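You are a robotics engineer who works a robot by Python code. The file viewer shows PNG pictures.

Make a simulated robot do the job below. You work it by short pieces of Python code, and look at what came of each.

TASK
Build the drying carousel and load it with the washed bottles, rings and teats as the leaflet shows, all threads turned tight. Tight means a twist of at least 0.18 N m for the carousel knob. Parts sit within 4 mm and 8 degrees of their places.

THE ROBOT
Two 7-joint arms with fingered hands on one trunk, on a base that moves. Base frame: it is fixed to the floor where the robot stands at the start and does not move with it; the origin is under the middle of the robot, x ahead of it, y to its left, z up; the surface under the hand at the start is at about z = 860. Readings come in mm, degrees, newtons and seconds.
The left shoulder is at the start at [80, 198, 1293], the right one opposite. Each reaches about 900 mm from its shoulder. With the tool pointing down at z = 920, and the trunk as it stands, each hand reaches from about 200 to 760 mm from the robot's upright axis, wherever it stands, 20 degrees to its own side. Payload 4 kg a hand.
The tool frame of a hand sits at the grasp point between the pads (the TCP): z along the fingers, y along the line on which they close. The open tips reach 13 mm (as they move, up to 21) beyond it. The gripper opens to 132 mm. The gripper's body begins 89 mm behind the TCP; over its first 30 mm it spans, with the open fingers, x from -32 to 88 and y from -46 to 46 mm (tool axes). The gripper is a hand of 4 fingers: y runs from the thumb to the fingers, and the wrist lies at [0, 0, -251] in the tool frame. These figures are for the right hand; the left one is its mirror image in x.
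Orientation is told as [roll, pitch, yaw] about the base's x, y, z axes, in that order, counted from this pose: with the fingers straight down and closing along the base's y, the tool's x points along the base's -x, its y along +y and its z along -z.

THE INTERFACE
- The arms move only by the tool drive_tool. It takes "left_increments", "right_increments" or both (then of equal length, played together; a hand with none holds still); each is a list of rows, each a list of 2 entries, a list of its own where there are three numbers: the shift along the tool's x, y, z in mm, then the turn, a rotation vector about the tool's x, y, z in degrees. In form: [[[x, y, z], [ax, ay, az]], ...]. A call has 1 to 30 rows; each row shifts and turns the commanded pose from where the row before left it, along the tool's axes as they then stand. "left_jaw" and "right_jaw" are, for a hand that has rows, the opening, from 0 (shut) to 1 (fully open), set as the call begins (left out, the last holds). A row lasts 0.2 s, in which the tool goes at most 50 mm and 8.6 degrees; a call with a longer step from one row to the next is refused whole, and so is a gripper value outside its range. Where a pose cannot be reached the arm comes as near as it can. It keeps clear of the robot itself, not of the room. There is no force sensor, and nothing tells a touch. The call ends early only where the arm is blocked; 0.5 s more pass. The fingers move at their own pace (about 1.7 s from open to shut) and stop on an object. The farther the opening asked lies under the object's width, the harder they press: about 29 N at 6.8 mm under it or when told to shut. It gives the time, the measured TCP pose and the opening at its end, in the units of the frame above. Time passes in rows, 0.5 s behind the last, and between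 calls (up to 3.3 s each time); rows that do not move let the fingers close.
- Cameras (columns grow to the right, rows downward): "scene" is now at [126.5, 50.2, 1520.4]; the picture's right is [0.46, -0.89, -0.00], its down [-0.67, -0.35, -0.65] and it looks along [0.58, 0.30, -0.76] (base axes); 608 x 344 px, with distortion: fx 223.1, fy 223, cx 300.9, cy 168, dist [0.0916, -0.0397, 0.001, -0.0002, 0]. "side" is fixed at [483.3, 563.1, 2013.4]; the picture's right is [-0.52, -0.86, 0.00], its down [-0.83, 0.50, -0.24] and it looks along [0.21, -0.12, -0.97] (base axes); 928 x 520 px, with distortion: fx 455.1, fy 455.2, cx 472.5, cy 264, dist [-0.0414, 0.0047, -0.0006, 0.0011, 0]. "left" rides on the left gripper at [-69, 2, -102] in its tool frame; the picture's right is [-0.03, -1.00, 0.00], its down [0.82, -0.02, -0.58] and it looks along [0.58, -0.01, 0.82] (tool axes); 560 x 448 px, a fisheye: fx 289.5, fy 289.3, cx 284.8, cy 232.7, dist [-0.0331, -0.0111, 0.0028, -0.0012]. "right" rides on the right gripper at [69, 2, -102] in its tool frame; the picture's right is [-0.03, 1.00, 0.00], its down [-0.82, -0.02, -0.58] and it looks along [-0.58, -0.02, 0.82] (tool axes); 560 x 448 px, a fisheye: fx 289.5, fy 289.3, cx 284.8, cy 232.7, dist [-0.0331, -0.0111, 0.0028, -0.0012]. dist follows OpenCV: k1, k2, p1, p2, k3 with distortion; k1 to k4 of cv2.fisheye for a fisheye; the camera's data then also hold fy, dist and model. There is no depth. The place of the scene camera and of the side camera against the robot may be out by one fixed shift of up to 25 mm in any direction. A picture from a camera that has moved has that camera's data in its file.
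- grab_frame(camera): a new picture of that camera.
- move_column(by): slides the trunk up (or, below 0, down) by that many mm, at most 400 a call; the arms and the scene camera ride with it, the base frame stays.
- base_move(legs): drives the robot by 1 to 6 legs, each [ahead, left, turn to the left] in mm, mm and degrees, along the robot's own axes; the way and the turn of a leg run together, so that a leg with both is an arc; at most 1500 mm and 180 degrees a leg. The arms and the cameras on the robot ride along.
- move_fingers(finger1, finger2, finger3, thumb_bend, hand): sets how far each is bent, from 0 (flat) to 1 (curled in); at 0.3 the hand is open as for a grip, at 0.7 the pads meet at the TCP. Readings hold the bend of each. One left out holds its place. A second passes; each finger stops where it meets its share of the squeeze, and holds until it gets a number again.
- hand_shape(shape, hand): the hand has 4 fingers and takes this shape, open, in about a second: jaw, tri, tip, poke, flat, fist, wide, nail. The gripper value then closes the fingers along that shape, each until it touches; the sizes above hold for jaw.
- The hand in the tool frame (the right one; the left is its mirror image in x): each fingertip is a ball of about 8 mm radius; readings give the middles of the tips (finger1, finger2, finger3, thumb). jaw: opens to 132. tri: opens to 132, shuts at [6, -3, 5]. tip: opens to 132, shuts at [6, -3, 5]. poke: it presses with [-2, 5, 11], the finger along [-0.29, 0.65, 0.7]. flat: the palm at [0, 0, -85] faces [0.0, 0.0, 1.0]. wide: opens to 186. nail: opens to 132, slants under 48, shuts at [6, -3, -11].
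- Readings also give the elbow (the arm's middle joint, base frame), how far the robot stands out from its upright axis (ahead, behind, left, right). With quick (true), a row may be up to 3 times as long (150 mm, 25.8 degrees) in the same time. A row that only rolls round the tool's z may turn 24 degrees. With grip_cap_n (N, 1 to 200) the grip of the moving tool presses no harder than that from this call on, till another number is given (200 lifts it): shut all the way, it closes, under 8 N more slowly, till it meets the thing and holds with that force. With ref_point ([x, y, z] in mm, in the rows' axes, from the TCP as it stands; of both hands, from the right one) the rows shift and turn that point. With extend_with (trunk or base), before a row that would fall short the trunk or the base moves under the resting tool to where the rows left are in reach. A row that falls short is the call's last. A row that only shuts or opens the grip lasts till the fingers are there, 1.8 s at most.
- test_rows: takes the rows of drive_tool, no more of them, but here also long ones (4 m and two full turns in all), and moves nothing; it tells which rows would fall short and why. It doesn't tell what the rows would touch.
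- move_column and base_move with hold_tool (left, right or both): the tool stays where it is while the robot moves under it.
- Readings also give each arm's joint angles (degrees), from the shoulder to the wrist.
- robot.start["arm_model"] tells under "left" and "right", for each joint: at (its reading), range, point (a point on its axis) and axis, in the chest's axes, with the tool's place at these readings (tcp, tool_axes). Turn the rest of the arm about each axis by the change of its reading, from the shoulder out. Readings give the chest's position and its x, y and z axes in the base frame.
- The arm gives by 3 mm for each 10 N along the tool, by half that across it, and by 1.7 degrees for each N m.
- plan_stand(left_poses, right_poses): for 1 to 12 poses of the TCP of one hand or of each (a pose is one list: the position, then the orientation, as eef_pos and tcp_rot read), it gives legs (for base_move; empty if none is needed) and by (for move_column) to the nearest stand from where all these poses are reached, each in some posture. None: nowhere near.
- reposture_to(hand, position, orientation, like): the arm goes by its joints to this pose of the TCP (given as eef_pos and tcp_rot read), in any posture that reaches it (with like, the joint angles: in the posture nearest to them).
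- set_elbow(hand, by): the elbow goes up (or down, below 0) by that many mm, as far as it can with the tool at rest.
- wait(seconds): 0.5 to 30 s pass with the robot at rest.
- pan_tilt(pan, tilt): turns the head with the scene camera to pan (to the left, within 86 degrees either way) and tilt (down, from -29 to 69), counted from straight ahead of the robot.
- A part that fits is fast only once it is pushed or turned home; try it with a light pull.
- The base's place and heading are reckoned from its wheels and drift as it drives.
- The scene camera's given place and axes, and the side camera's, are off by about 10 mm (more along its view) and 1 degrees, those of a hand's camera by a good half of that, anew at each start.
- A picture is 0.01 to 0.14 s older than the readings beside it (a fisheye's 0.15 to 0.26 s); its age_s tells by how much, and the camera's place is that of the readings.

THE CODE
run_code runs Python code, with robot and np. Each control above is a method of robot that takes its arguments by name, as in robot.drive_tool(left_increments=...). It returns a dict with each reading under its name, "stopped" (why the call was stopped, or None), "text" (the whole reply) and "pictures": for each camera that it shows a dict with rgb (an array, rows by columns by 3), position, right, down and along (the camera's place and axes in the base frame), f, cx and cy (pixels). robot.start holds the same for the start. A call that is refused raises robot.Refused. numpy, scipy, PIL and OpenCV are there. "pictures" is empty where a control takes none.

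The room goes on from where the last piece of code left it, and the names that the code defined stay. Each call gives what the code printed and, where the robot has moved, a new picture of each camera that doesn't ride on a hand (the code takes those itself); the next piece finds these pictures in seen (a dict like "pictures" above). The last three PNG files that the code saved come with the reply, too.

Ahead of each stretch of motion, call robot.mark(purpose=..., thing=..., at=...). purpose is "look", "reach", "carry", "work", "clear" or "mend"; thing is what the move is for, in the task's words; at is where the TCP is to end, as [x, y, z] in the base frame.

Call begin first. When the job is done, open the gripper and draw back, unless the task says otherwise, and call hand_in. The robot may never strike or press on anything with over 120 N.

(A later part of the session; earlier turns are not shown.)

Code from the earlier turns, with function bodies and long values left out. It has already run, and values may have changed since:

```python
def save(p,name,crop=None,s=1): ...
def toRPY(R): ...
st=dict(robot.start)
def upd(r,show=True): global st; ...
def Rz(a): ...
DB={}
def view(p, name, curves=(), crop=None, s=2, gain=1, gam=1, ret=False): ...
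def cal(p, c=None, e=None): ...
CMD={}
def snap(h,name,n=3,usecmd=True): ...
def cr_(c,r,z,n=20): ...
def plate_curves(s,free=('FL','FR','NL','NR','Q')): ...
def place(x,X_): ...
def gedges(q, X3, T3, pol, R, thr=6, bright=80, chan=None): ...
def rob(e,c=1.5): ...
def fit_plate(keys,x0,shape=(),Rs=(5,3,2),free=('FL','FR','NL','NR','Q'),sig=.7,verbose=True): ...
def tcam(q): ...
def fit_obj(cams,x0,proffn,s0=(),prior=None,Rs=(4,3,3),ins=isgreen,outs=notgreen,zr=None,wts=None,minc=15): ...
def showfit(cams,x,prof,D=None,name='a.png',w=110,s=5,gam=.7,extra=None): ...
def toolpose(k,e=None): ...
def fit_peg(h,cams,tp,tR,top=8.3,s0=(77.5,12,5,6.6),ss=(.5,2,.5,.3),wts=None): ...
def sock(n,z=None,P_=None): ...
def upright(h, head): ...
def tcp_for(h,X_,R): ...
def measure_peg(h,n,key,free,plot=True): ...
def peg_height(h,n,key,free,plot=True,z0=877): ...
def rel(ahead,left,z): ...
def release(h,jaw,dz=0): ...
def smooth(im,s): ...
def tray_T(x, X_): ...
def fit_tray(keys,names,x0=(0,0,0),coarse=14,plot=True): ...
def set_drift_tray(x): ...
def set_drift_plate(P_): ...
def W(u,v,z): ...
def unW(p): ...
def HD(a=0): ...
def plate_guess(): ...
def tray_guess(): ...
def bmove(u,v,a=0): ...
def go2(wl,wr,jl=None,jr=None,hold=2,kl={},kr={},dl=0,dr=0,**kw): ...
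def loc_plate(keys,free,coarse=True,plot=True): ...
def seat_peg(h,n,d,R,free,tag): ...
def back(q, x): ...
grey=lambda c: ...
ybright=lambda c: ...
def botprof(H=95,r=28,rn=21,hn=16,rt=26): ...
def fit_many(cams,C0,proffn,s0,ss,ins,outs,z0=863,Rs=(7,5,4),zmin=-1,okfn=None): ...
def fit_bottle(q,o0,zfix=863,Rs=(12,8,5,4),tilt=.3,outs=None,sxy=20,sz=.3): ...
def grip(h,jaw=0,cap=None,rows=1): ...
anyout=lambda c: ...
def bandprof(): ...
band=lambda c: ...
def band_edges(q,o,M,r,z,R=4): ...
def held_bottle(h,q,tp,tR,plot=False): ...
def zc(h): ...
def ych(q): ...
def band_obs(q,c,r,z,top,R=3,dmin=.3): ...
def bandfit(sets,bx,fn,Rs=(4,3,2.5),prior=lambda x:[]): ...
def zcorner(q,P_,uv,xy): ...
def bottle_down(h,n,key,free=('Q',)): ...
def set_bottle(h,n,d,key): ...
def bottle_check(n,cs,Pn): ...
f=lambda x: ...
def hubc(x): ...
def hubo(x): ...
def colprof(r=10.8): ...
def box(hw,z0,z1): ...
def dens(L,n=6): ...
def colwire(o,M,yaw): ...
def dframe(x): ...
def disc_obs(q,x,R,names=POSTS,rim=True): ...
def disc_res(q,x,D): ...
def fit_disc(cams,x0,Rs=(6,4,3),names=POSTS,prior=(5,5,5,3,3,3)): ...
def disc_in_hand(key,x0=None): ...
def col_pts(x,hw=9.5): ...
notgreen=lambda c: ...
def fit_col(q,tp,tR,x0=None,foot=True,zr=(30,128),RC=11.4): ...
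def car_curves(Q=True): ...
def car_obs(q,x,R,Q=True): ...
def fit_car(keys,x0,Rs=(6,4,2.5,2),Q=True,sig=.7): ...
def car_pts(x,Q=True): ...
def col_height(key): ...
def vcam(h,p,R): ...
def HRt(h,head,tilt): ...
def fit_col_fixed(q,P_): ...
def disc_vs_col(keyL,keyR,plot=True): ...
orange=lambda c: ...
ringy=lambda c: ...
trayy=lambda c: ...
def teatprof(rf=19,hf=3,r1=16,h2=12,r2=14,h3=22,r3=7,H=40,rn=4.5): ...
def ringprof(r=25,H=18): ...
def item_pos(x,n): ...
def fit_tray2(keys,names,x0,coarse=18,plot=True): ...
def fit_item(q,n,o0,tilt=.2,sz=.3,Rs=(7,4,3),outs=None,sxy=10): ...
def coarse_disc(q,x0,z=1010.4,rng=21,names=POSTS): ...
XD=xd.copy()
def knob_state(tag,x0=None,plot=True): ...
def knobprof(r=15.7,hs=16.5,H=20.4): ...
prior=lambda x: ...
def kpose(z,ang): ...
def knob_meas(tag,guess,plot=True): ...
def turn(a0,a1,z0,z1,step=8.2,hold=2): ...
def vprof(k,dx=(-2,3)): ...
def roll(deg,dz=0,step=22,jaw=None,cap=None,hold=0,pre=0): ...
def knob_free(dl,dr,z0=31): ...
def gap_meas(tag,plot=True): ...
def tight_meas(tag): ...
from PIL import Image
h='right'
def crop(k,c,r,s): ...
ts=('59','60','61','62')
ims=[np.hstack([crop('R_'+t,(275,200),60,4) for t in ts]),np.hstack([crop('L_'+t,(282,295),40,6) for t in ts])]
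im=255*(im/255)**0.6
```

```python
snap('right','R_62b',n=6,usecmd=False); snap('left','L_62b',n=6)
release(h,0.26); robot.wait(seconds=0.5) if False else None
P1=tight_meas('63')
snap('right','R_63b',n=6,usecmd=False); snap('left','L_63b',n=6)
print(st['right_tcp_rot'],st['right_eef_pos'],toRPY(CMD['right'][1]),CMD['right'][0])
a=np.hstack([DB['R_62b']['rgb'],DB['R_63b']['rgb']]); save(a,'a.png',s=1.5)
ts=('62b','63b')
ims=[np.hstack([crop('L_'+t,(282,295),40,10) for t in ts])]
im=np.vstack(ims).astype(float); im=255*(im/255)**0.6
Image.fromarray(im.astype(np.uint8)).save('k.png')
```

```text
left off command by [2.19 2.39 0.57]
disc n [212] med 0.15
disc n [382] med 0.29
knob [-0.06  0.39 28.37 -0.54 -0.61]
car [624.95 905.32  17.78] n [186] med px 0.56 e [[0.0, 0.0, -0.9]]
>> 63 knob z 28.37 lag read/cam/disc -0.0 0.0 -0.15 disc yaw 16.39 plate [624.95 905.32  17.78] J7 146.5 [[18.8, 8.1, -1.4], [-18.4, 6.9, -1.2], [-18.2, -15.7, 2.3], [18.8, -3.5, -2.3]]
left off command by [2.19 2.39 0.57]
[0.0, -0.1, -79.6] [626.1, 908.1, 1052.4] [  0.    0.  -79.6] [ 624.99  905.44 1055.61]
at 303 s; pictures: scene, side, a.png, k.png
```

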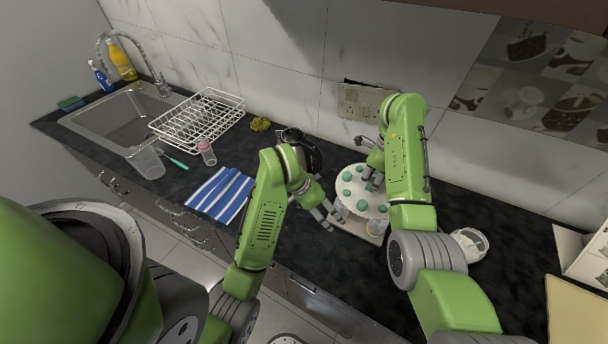

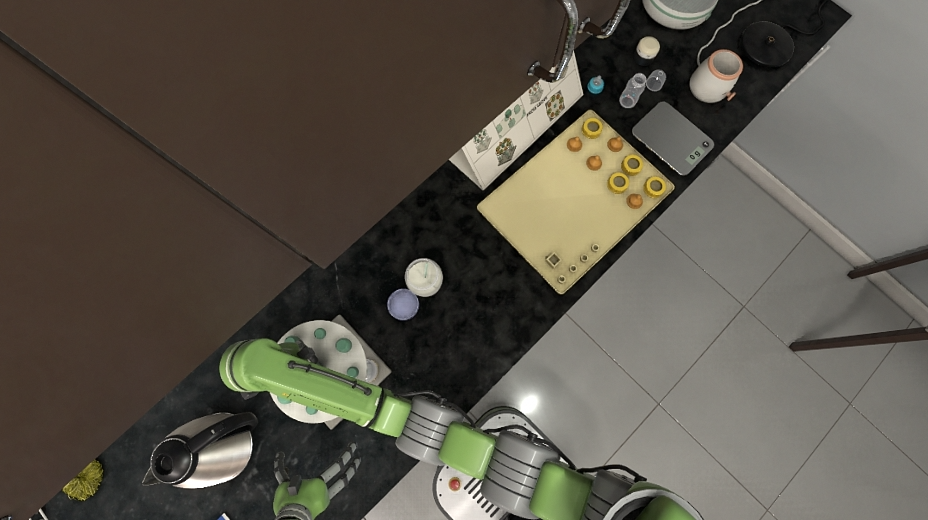

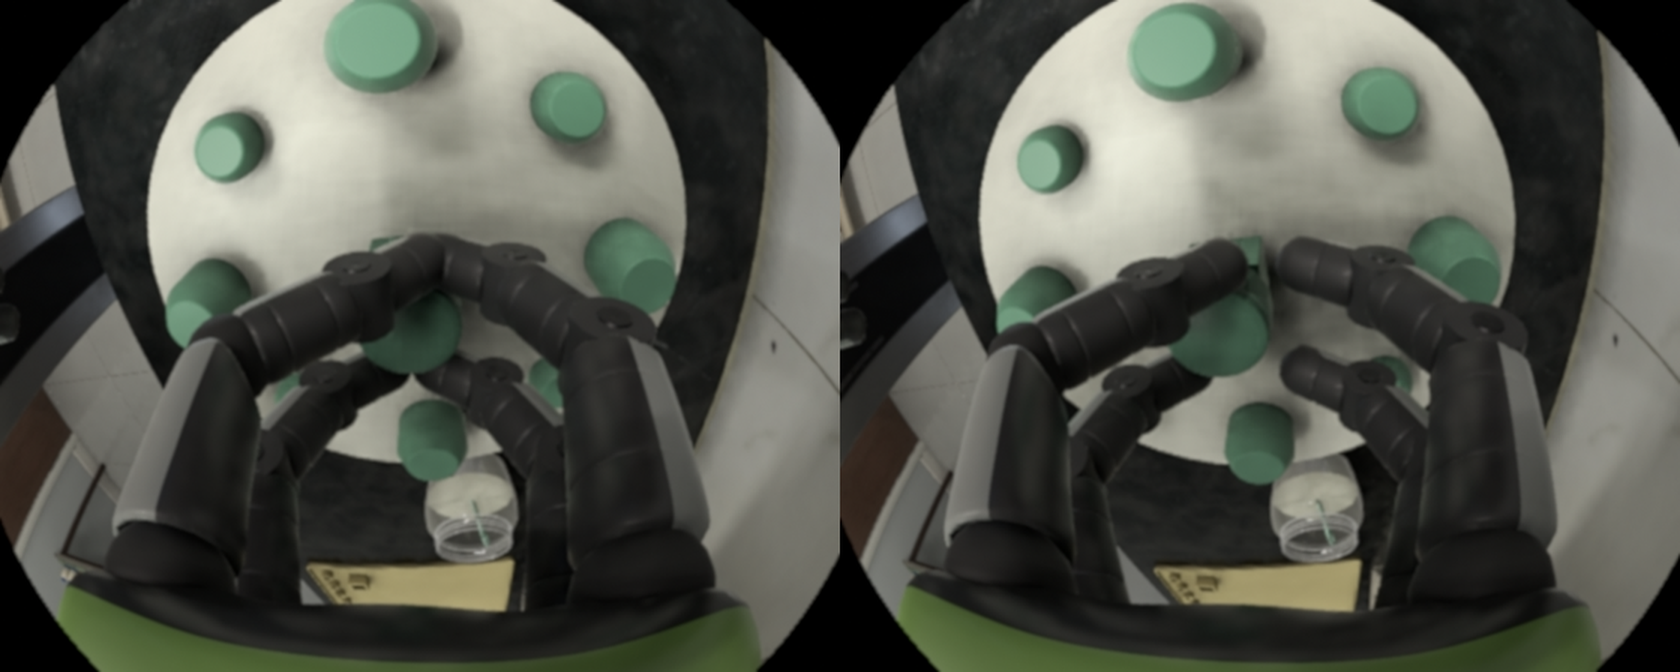

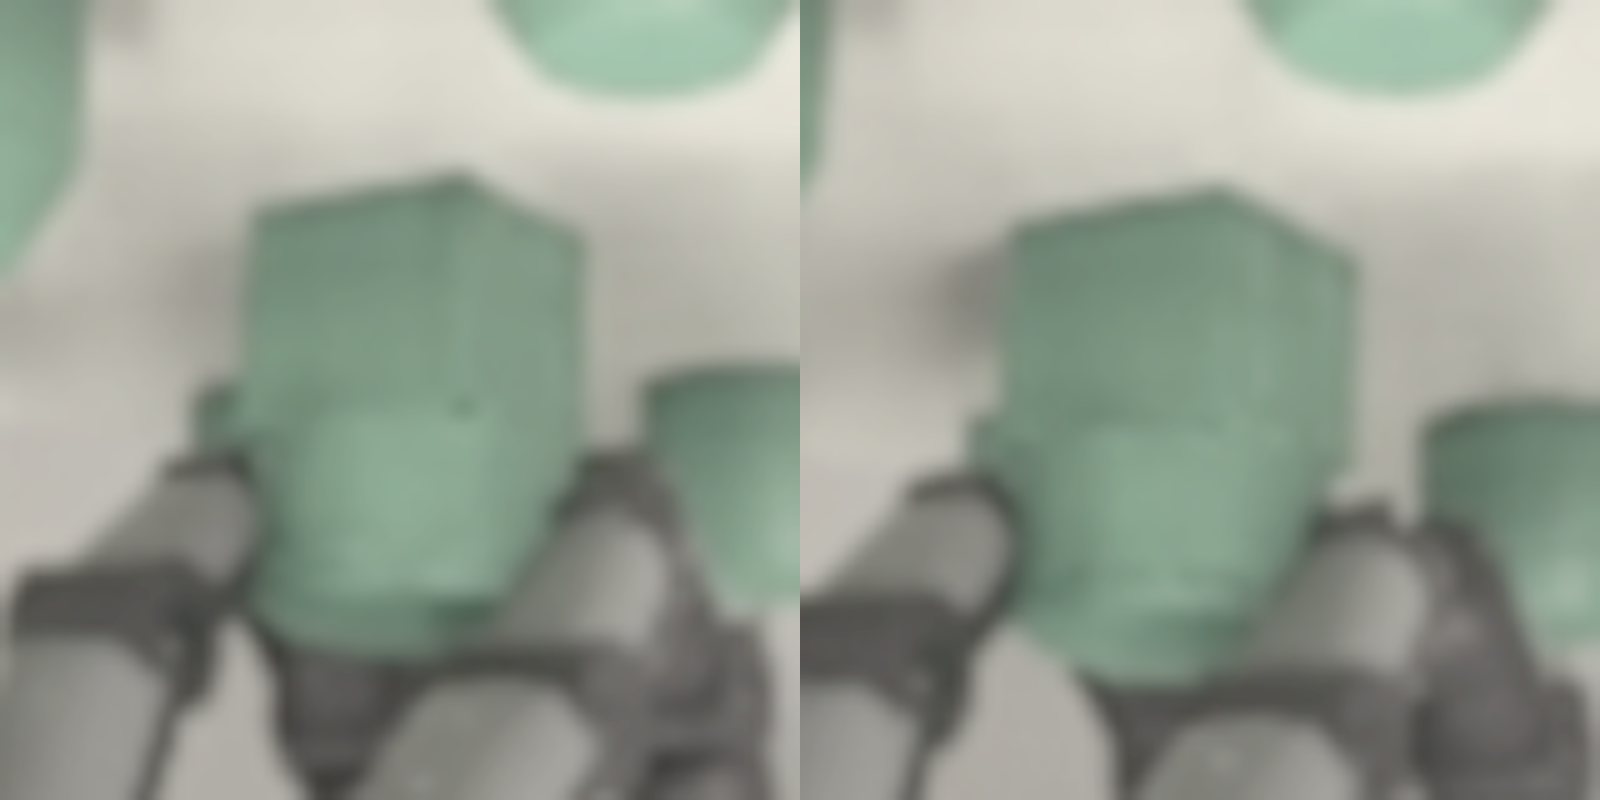

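```python
print(st['text'][:2500])
r=robot.grab_frame(camera='left'); print(r['text'][:1500])
a=r['pictures']['left']['rgb']; b=robot.grab_frame(camera='right')['pictures']['right']['rgb']
Image.fromarray(np.hstack([np.rot90(DB['L_62b']['rgb'].astype(np.uint8),2),np.rot90(a,2)])).resize((1680,672)).save('now.png')
save(b,'b.png',s=1.5)
```

```text
time: 302.4
left_eef_pos: [450.3, 960.2, 1052.4]
left_tcp_rot: [0.2, 28.0, 162.2]
left_grip_width: 131.9
left_shape: jaw
left_bend: [0.3, 0.3, 0.3, 0.3]
left_fingertips: [[-18.1, 73.6, 5.4], [17.3, 74.4, 6.3], [17.6, -73.4, 5.7], [-17.5, -74.0, 6.0]]
left_joint angles: [4.4, -21.2, 49.9, 106.4, 140.8, 146.3, 1.2]
left_elbow: [110.5, 897.3, 1084.4]
right_eef_pos: [626.1, 908.1, 1052.4]
right_tcp_rot: [0.0, -0.1, -79.6]
right_grip_width: 22.2
right_shape: jaw
right_bend: [0.72, 0.72, 0.66, 0.67]
right_fingertips: [[18.8, 8.1, -1.4], [-18.4, 6.9, -1.2], [-18.2, -15.7, 2.3], [18.8, -3.5, -2.3]]
right_joint angles: [-24.1, 56.7, -3.5, 62.3, 114.0, 154.8, 146.5]
right_elbow: [406.5, 707.3, 1210.1]
right joints allow a turn about the tool's z of: [20.0, -340.0]
trunk travel left (down, up): [-780.0, 60.0]
robot x, y, heading: [52.4, 664.8, 18.7]
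stands out: [682.0, 275.0, 275.0, 286.0]
chest position: [55.6, 668.7, 1371.2]
chest axes: [[0.9467, 0.322, -0.0042], [-0.322, 0.9467, -0.0011], [0.0037, 0.0024, 1.0]]
head pan, tilt: [27.6, 48.9]
taken
at 303 s; pictures: now.png, b.png
```

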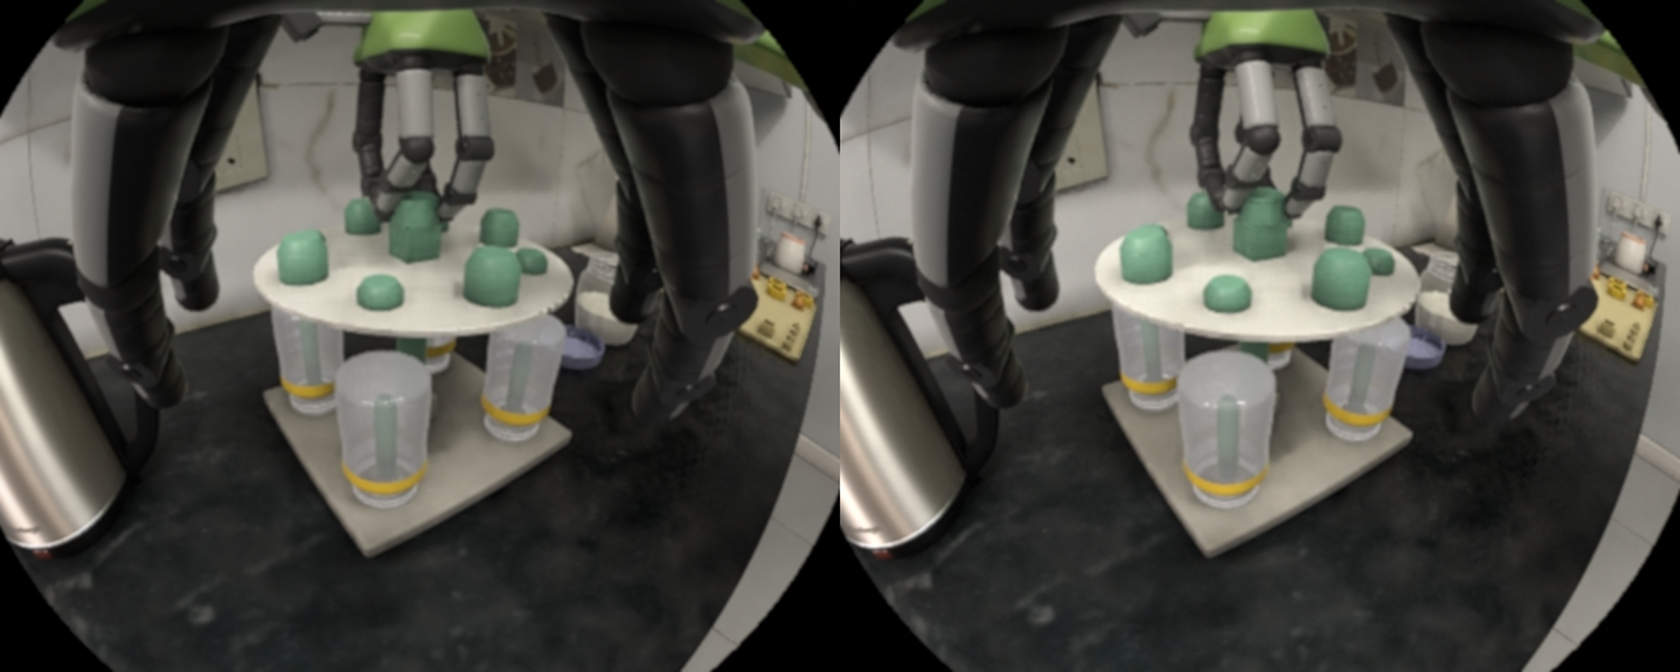

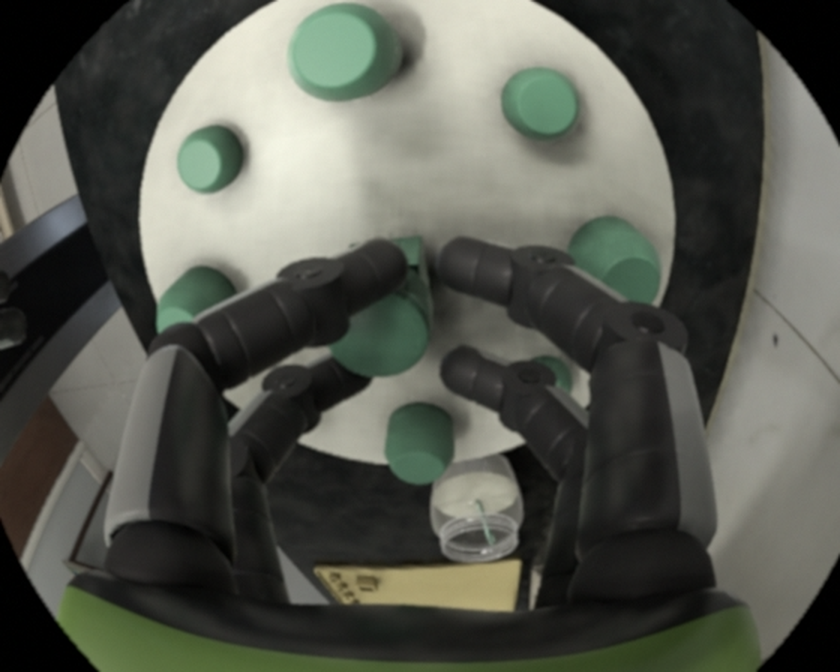

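```python
dl,dr,tpd,tRd,xl,xr=knob_state('64')
print('xl',xl,'xr',xr,'tcp in disc',tpd,toRPY(tRd))
print(DB['R_64']['raw'][2],toRPY(DB['R_64']['raw'][3]),DB['L_64']['raw'][2],CMD['left'][0])
for t in ('61','62','62b'):
    print(t,fit_disc([cal(DB['L_'+t])],XD,Rs=(4,3)))
a=view(cal(DB['L_62b']),'',crop=(150,100,410,400),s=3,gam=.7,ret=True); b=view(cal(DB['L_64']),'',crop=(150,100,410,400),s=3,gam=.7,ret=True)
save(np.hstack([a,b]),'a.png')
```

```text
left off command by [2.19 2.39 0.57]
disc n [211] med 0.15
disc n [387] med 0.28
xl [ 619.21  905.18 1015.23    0.83   -2.04   16.39] xr [ 616.96  904.89 1010.43    0.61   -1.68   16.55] tcp in disc [10.49 -0.15 41.93] [ -1.82  -0.4  -96.14]
[ 625.52  906.47 1052.92] [ -0.11  -0.1  -79.6 ] [ 449.43  960.72 1053.74] [ 447.68  958.07 1052.5 ]
disc n [213] med 0.14
61 [ 624.02  904.58 1011.8     0.3    -0.08   16.75]
disc n [203] med 0.15
62 [ 623.5   904.68 1011.16    0.33   -0.08   15.82]
disc n [204] med 0.15
62b [ 623.51  904.69 1011.17    0.35   -0.09   15.82]
at 303 s; pictures: a.png
```

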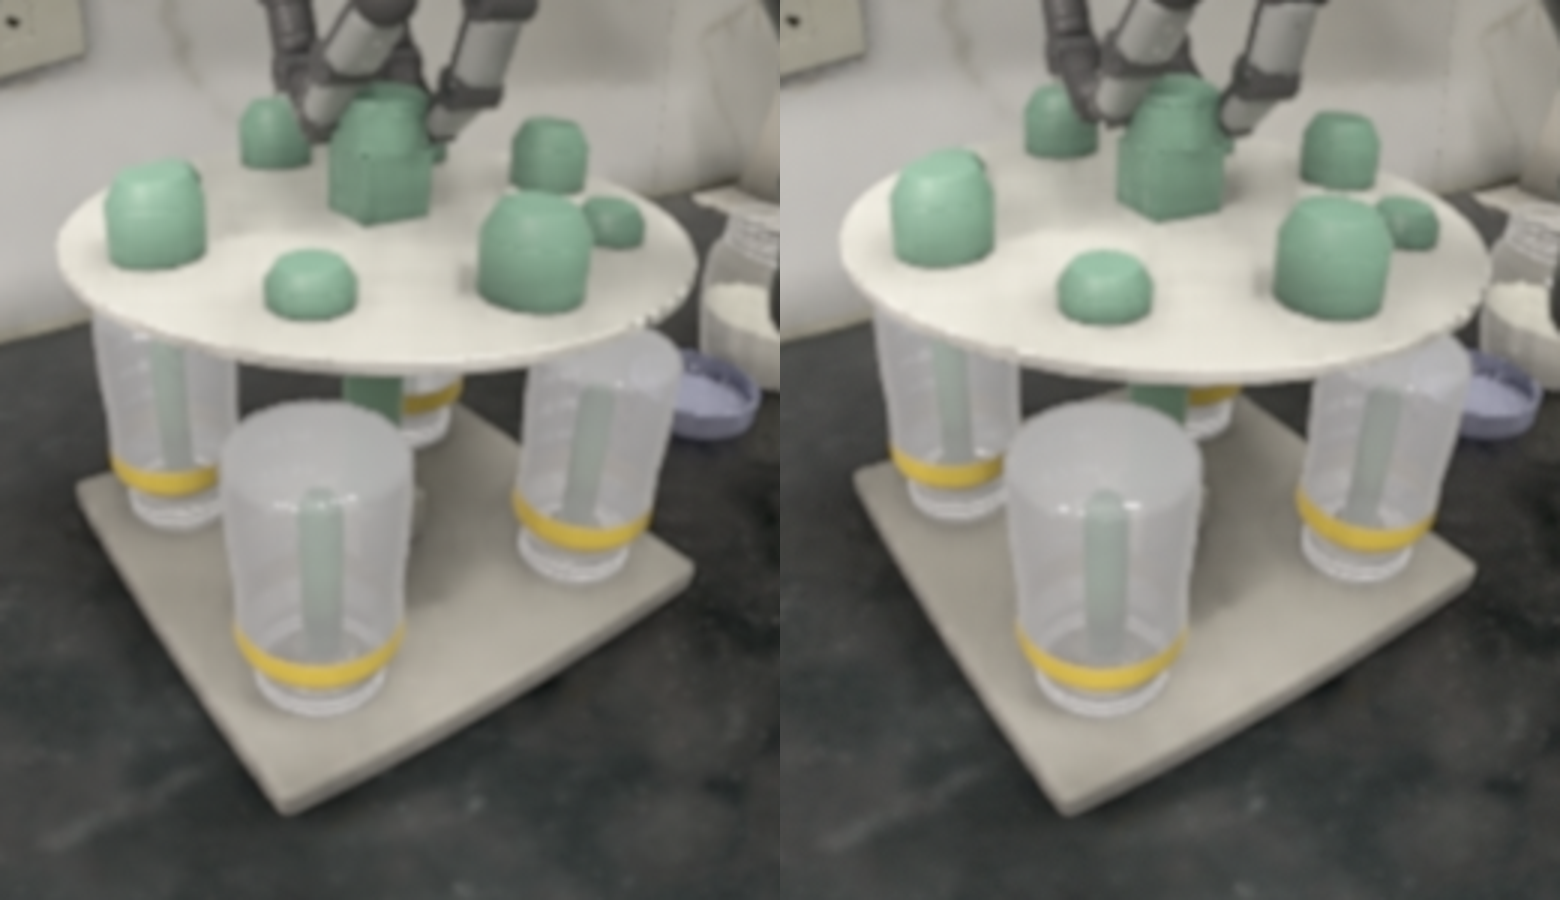

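```python
upd(robot.wait(seconds=0.5))
for k in st:
    if k.startswith('right_') or k.startswith('chest') or k=='left_eef_pos': print(k,st[k])
dl,dr,tpd,tRd,xl,xr=knob_state('65')
print('xl',xl,'xr',xr,'tcp in disc',tpd,toRPY(tRd))
q=cal(DB['R_65']); tp,tR=toolpose('R_65')
view(q,'a.png',curves=[[tp+tR@np.array(t)] for t in st['right_fingertips']],crop=(160,150,420,330),s=5,gam=.6)
```

```text
left_eef_pos [450.0, 959.8, 1052.8]
right_eef_pos [626.5, 905.9, 1056.1]
right_tcp_rot [0.3, 0.0, -79.7]
right_grip_width 12.8
right_shape jaw
right_bend [0.69, 0.69, 0.65, 0.74]
right_fingertips [[18.0, 11.2, 3.1], [-16.9, 11.1, 3.7], [-18.6, -16.0, 3.4], [19.8, -3.7, 0.2]]
right_joint angles [-24.1, 56.8, -3.4, 62.4, 113.9, 154.7, 146.5]
right_elbow [408.4, 706.3, 1210.6]
chest position [55.4, 668.4, 1371.6]
chest axes [[0.9468, 0.3217, -0.004], [-0.3217, 0.9468, -0.0009], [0.0035, 0.0021, 1.0]]
disc n [207] med 0.14
disc n [379] med 0.27
xl [ 621.96  904.72 1012.51    0.48   -0.74   16.37] xr [ 622.57  904.83 1013.08    0.45   -0.56   16.46] tcp in disc [ 4.59  0.2  42.61] [ -0.37  -0.33 -96.05]
at 303 s; pictures: scene, side, a.png
```

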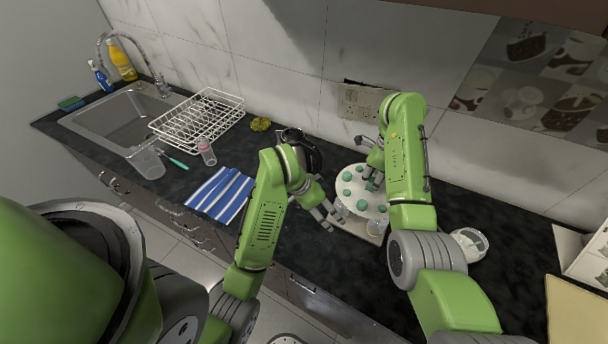

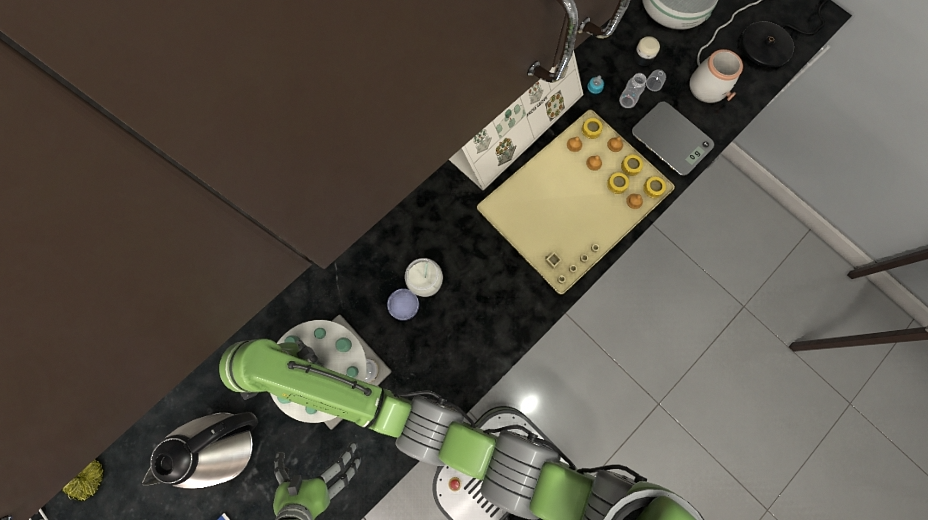

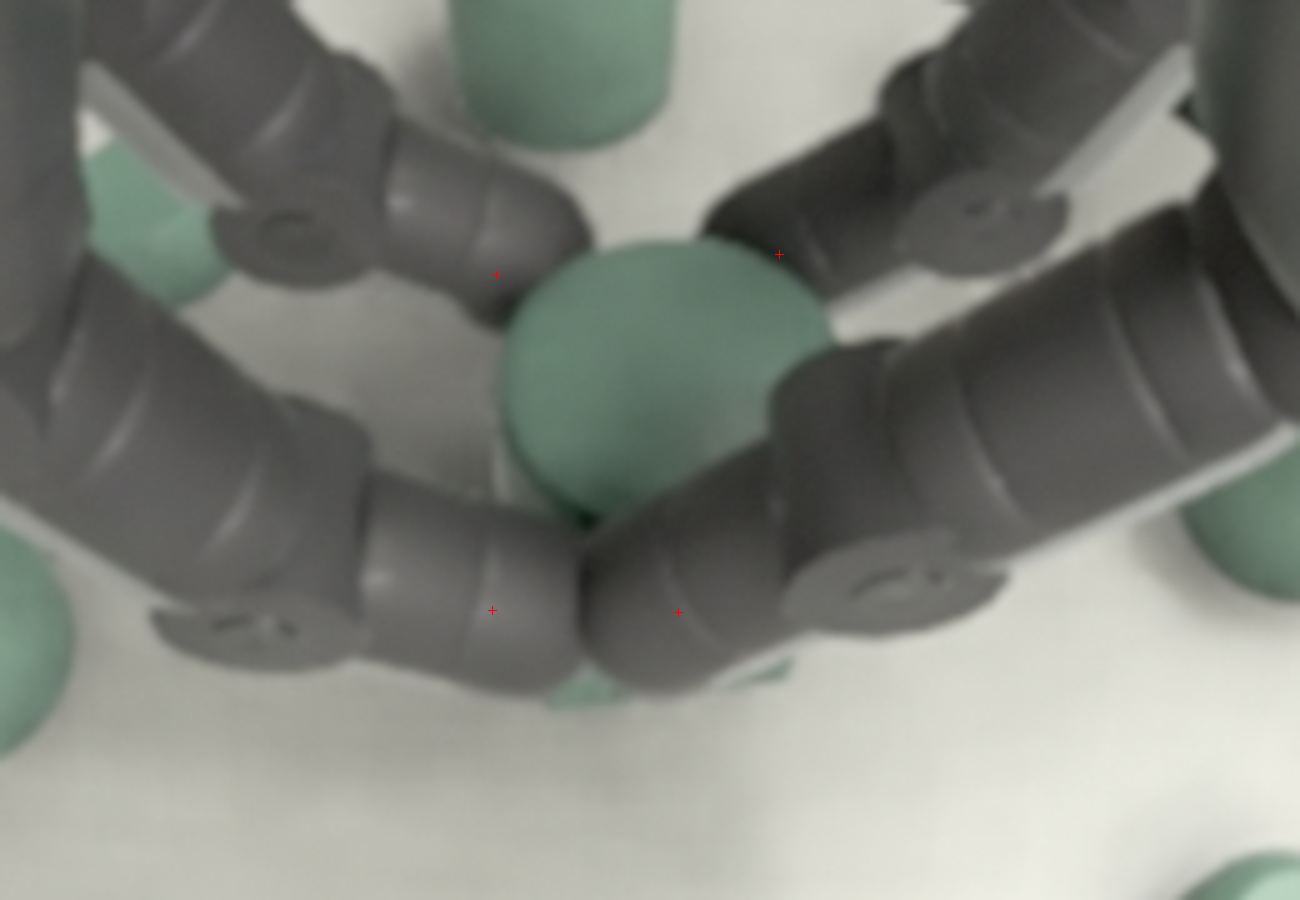

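```python
robot.mark(purpose='mend',thing='carousel knob',at=[625,905.4,1055.6])
upd(robot.move_fingers(finger1=.58,finger2=.58,finger3=.58,hand='right'))
for k in st:
    if k.startswith('right_') : print(k,st[k])
dl,dr,tpd,tRd,xl,xr=knob_state('66')
print('xl',xl,'xr',xr,'tcp in disc',tpd,toRPY(tRd))
q=cal(DB['R_66']); tp,tR=toolpose('R_66')
view(q,'a.png',curves=[[tp+tR@np.array(t)] for t in st['right_fingertips']],crop=(160,150,420,330),s=4,gam=.6)
```

```text
right_eef_pos [623.9, 907.3, 1053.7]
right_tcp_rot [0.1, -0.1, -79.3]
right_grip_width 36.9
right_shape fingers
right_bend [0.57, 0.57, 0.57, 0.6]
right_fingertips [[18.7, 29.0, 3.9], [-17.4, 29.5, 5.3], [-17.8, -29.9, 4.8], [19.0, -22.6, 4.2]]
right_joint angles [-24.2, 56.7, -3.5, 62.3, 114.0, 154.7, 146.3]
right_elbow [405.5, 705.8, 1206.4]
disc n [209] med 0.18
disc n [394] med 0.22
xl [ 623.96  905.59 1010.4     0.27    0.01   16.55] xr [ 623.73  906.87 1009.7     0.1     0.1    16.65] tcp in disc [ 0.04 -0.18 43.98] [  0.15  -0.19 -95.97]
at 304 s; pictures: scene, side, a.png
```

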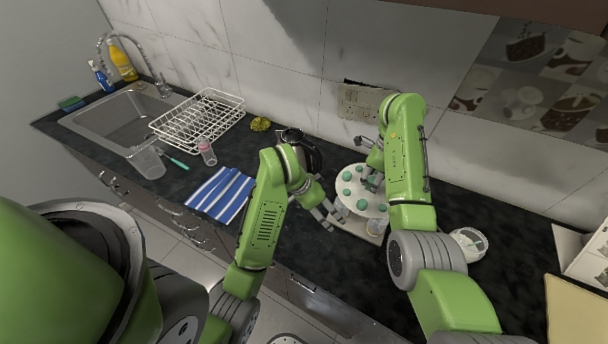

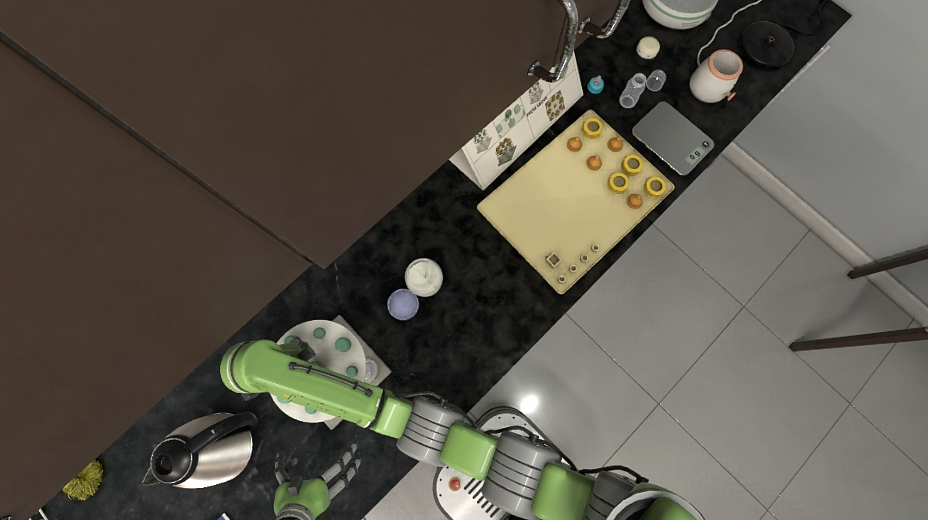

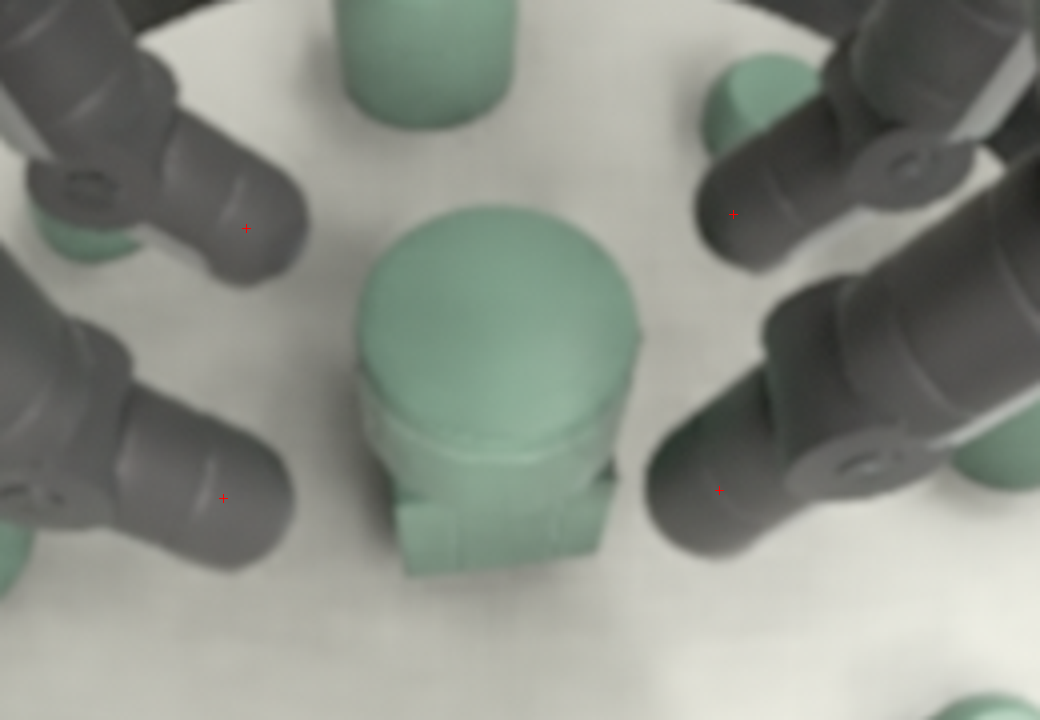

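```python
print(knob_free(dl,dr,28.5))
h='right'
KAX=CMD[h][0].copy()
R1=CMD[h][1]@Rz(-200)
robot.mark(purpose='work',thing='carousel knob',at=(KAX+R1@[18,0,1]).round(1).tolist())
rows=[[[0,0,0],[0,0,-200/9]]]*9+[[[9,0,.5],[0,0,0]]]*2+[[[0,0,0],[0,0,0]]]*2
t=robot.test_rows(right_increments=rows)['text']; print(t[:300]); assert 'fall short' not in t
upd(robot.drive_tool(right_increments=rows,grip_cap_n=30)); CMD[h]=(KAX+R1@[18,0,1],R1)
dl,dr,tpd,tRd,xl,xr=knob_state('67')
print('xl',xl,'xr',xr,'knob in tool',tRd.T@(np.array([0,0,38])-tpd),st['right_fingertips'],st['right_joint angles'])
q=cal(DB['R_67']); tp,tR=toolpose('R_67')
view(q,'a.png',curves=[[tp+tR@np.array(t)] for t in st['right_fingertips']],crop=(140,100,440,330),s=4,gam=.6)
```

```text
knob [ 0.13  0.11 27.76 -0.16 -0.05]
[ 0.13  0.11 27.76 -0.16 -0.05]
every row is in reach
right fingertips at the last pose, as now bent (base frame): [[617.0, 860.0, 1048.0], [599.0, 891.0, 1048.0], [650.0, 921.0, 1049.0], [663.0, 886.0, 1050.0]]
disc n [202] med 0.16
disc n [342] med 0.19
xl [ 622.81  905.18 1011.35    0.26   -0.1    16.5 ] xr [ 623.42  904.67 1010.96   -0.06   -0.23   16.46] knob in tool [-18.99   1.33   5.1 ] [[18.7, 29.0, 3.9], [-17.4, 29.5, 5.3], [-17.9, -29.2, 4.6], [19.0, -22.6, 4.2]] [-22.3, 44.3, 25.6, 42.4, 120.9, 146.8, -48.7]
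at 307 s; pictures: scene, side, a.png
```

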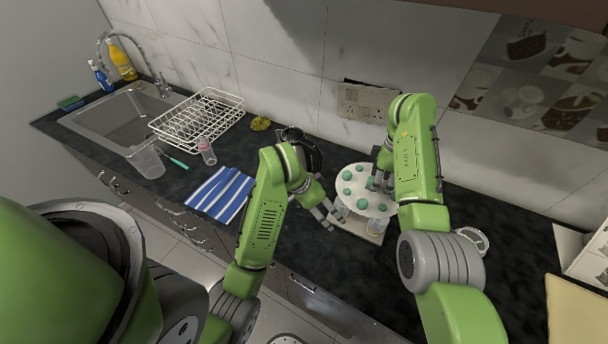

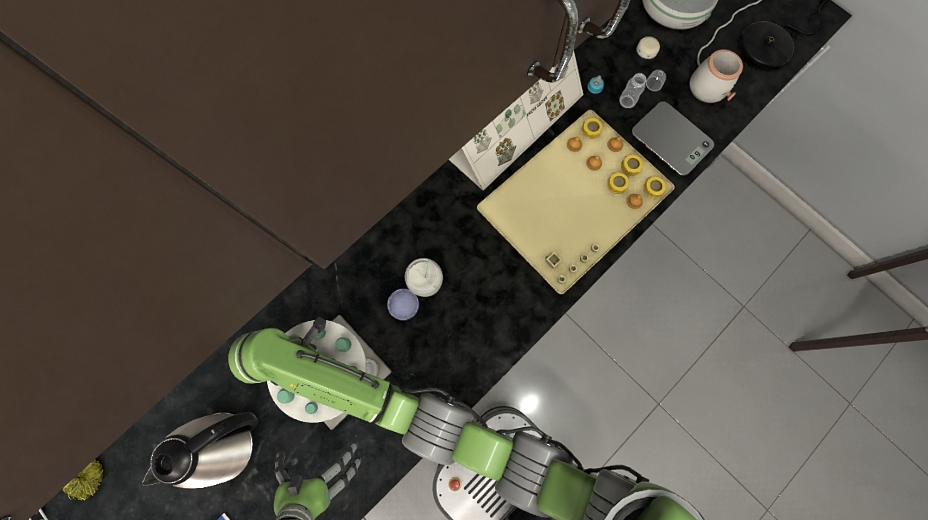

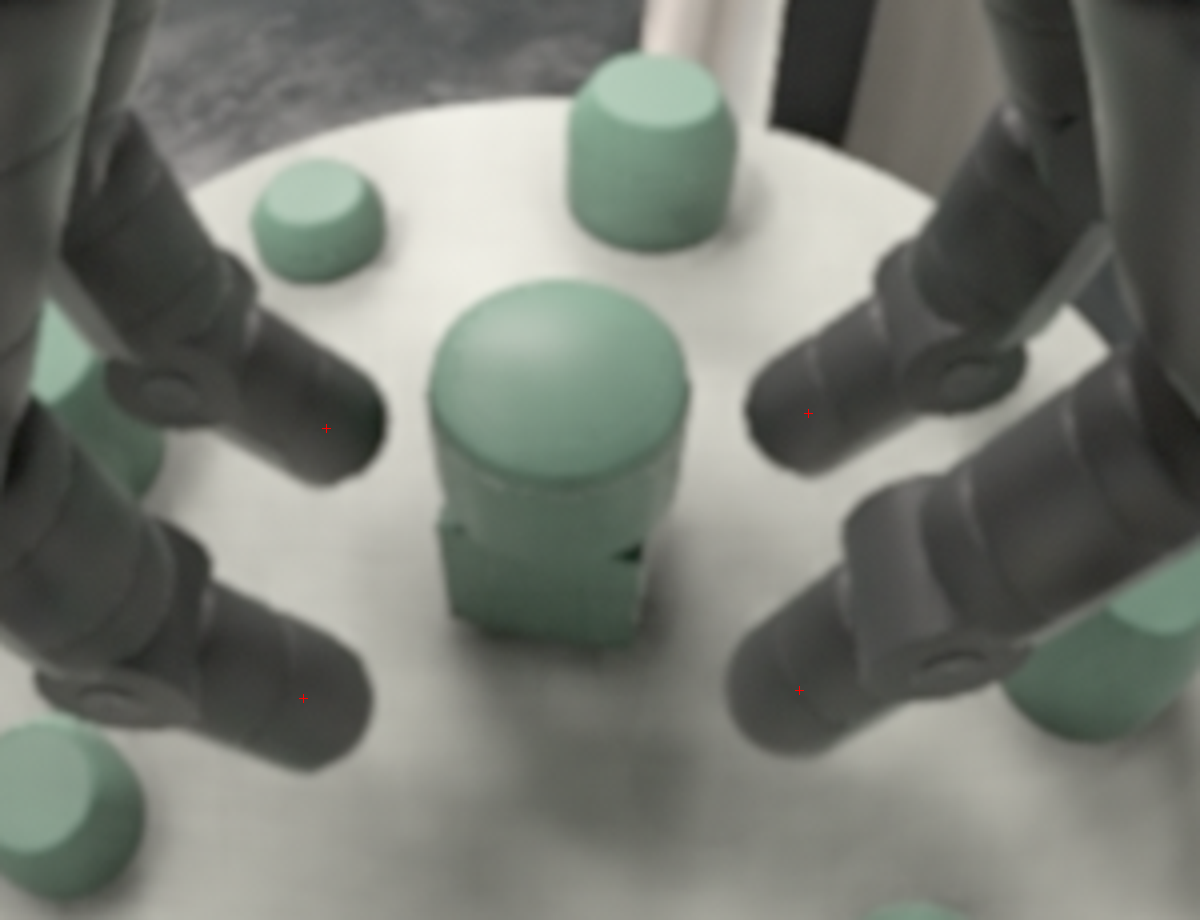

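```python
upd(robot.move_fingers(finger2=.72,finger3=.72,hand='right')); print(st['right_fingertips'],st['right_bend'])
P_=tight_meas('68')
RP=np.array([-18.7,1.0,0])
def rollp(deg,dz=0,step=7,hold=2):
    n=int(np.ceil(abs(deg)/step)); p,R=CMD['right']
    rows=[[[0,0,dz/n],[0,0,deg/n]]]*n+[[[0,0,0],[0,0,0]]]*hold
    upd(robot.drive_tool(right_increments=rows,ref_point=RP.tolist())); R2=R@Rz(deg)
    CMD['right']=(p+R@RP-R2@RP+R[:,2]*dz,R2); print(st['stopped'],st['right_eef_pos'],CMD['right'][0])
rollp(25,dz=1.0)
P_=tight_meas('69')
a=view(cal(DB['R_68']),'',crop=(160,100,420,330),s=3,gam=.6,ret=True); b=view(cal(DB['R_69']),'',crop=(160,100,420,330),s=3,gam=.6,ret=True)
save(np.hstack([a,b]),'a.png')
```

```text
[[18.7, 29.0, 3.9], [-17.3, 21.7, 6.9], [-17.5, -20.8, 6.9], [19.0, -22.6, 4.2]] [0.57, 0.61, 0.62, 0.6]
disc n [205] med 0.16
disc n [337] med 0.19
knob [ 0.39 -0.39 28.29 -0.46 -0.13]
car [624.75 905.19  18.32] n [245] med px 0.41 e [[0.0, 0.0, -0.2]]
>> 68 knob z 28.29 lag read/cam/disc 0.3 0.14 0.26 disc yaw 16.54 plate [624.75 905.19  18.32] J7 -48.7 [[18.7, 29.0, 3.9], [-17.3, 21.7, 6.9], [-17.5, -20.8, 6.9], [19.0, -22.6, 4.2]]
None [626.0, 887.2, 1054.0] [ 626.53  887.02 1053.61]
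disc n [203] med 0.13
disc n [392] med 0.21
knob [ 0.04 -0.08 27.9  -0.5  -0.93]
car [624.93 904.7   18.29] n [236] med px 0.42 e [[0.0, 0.0, -0.2]]
>> 69 knob z 27.9 lag read/cam/disc 0.5 0.54 0.87 disc yaw 16.12 plate [624.93 904.7   18.29] J7 -27.7 [[18.7, 29.0, 3.9], [-17.6, 21.1, 7.2], [-17.5, -20.8, 6.9], [19.0, -22.6, 4.2]]
at 309 s; pictures: scene, side, a.png
```

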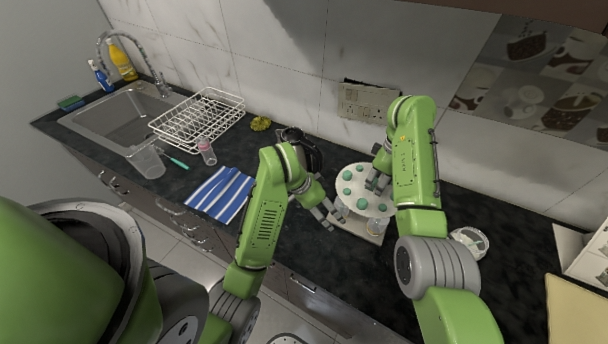

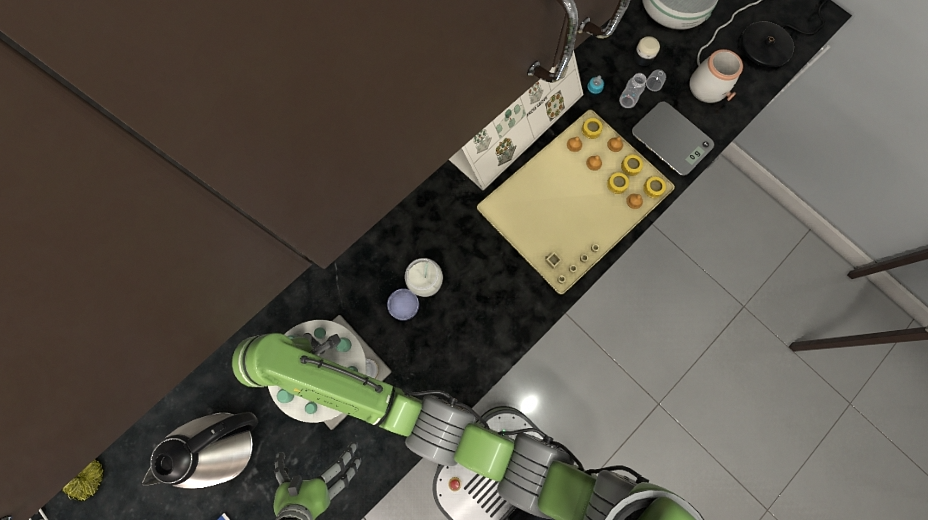

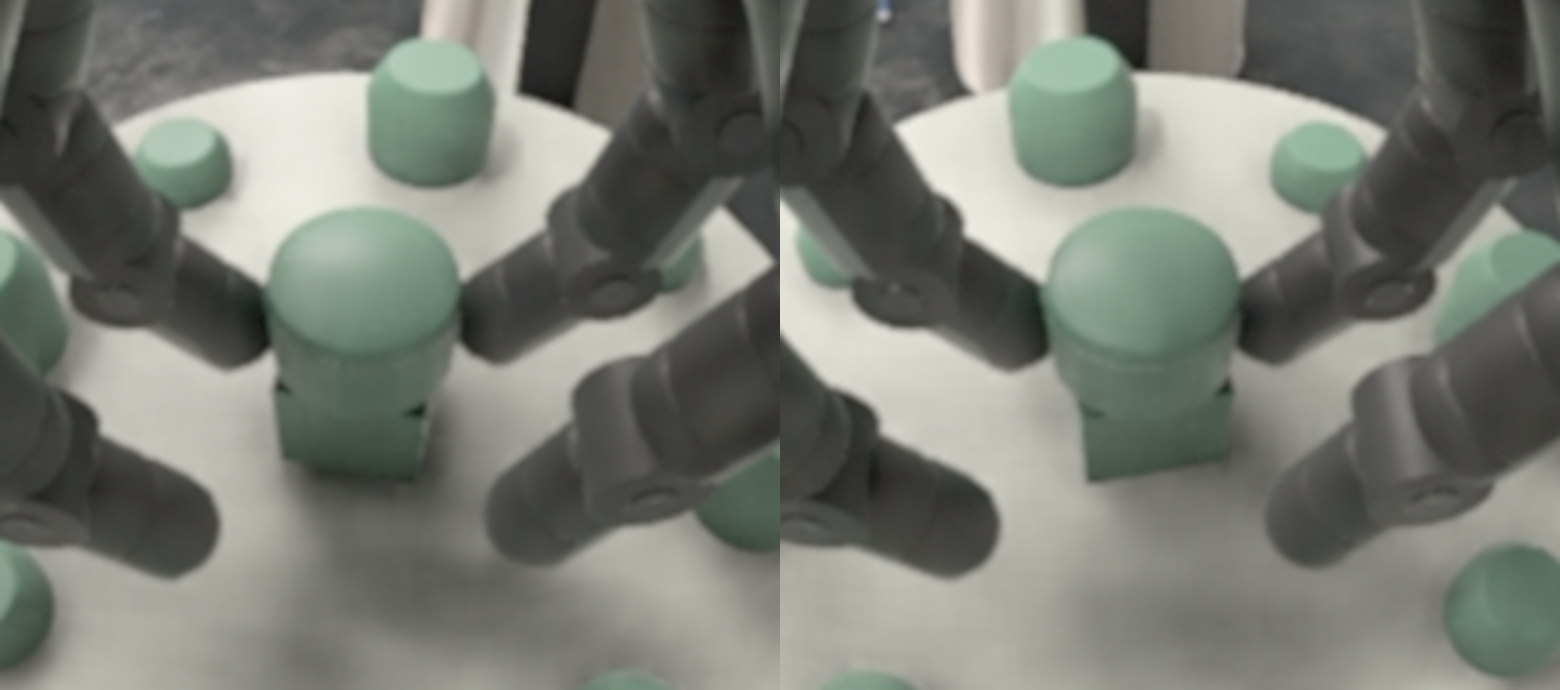

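```python
rollp(30,dz=0.3)
P_=tight_meas('70')
a=view(cal(DB['R_69']),'',crop=(200,140,380,280),s=4,gam=.6,ret=True); b=view(cal(DB['R_70']),'',crop=(200,140,380,280),s=4,gam=.6,ret=True)
save(np.hstack([a,b]),'a.png')
```

```text
None [616.2, 887.2, 1052.6] [ 616.9   888.12 1053.31]
disc n [210] med 0.14
disc n [377] med 0.21
knob [-0.01 -0.23 27.64 -0.26 -0.51]
car [624.4  904.77  18.25] n [236] med px 0.41 e [[0.0, 0.0, -0.2]]
>> 70 knob z 27.64 lag read/cam/disc 0.2 0.24 0.33 disc yaw 15.73 plate [624.4  904.77  18.25] J7 -1.4 [[18.7, 29.0, 3.9], [-18.4, 21.7, 7.2], [-17.4, -19.9, 6.6], [19.0, -22.6, 4.2]]
at 311 s; pictures: scene, side, a.png
```

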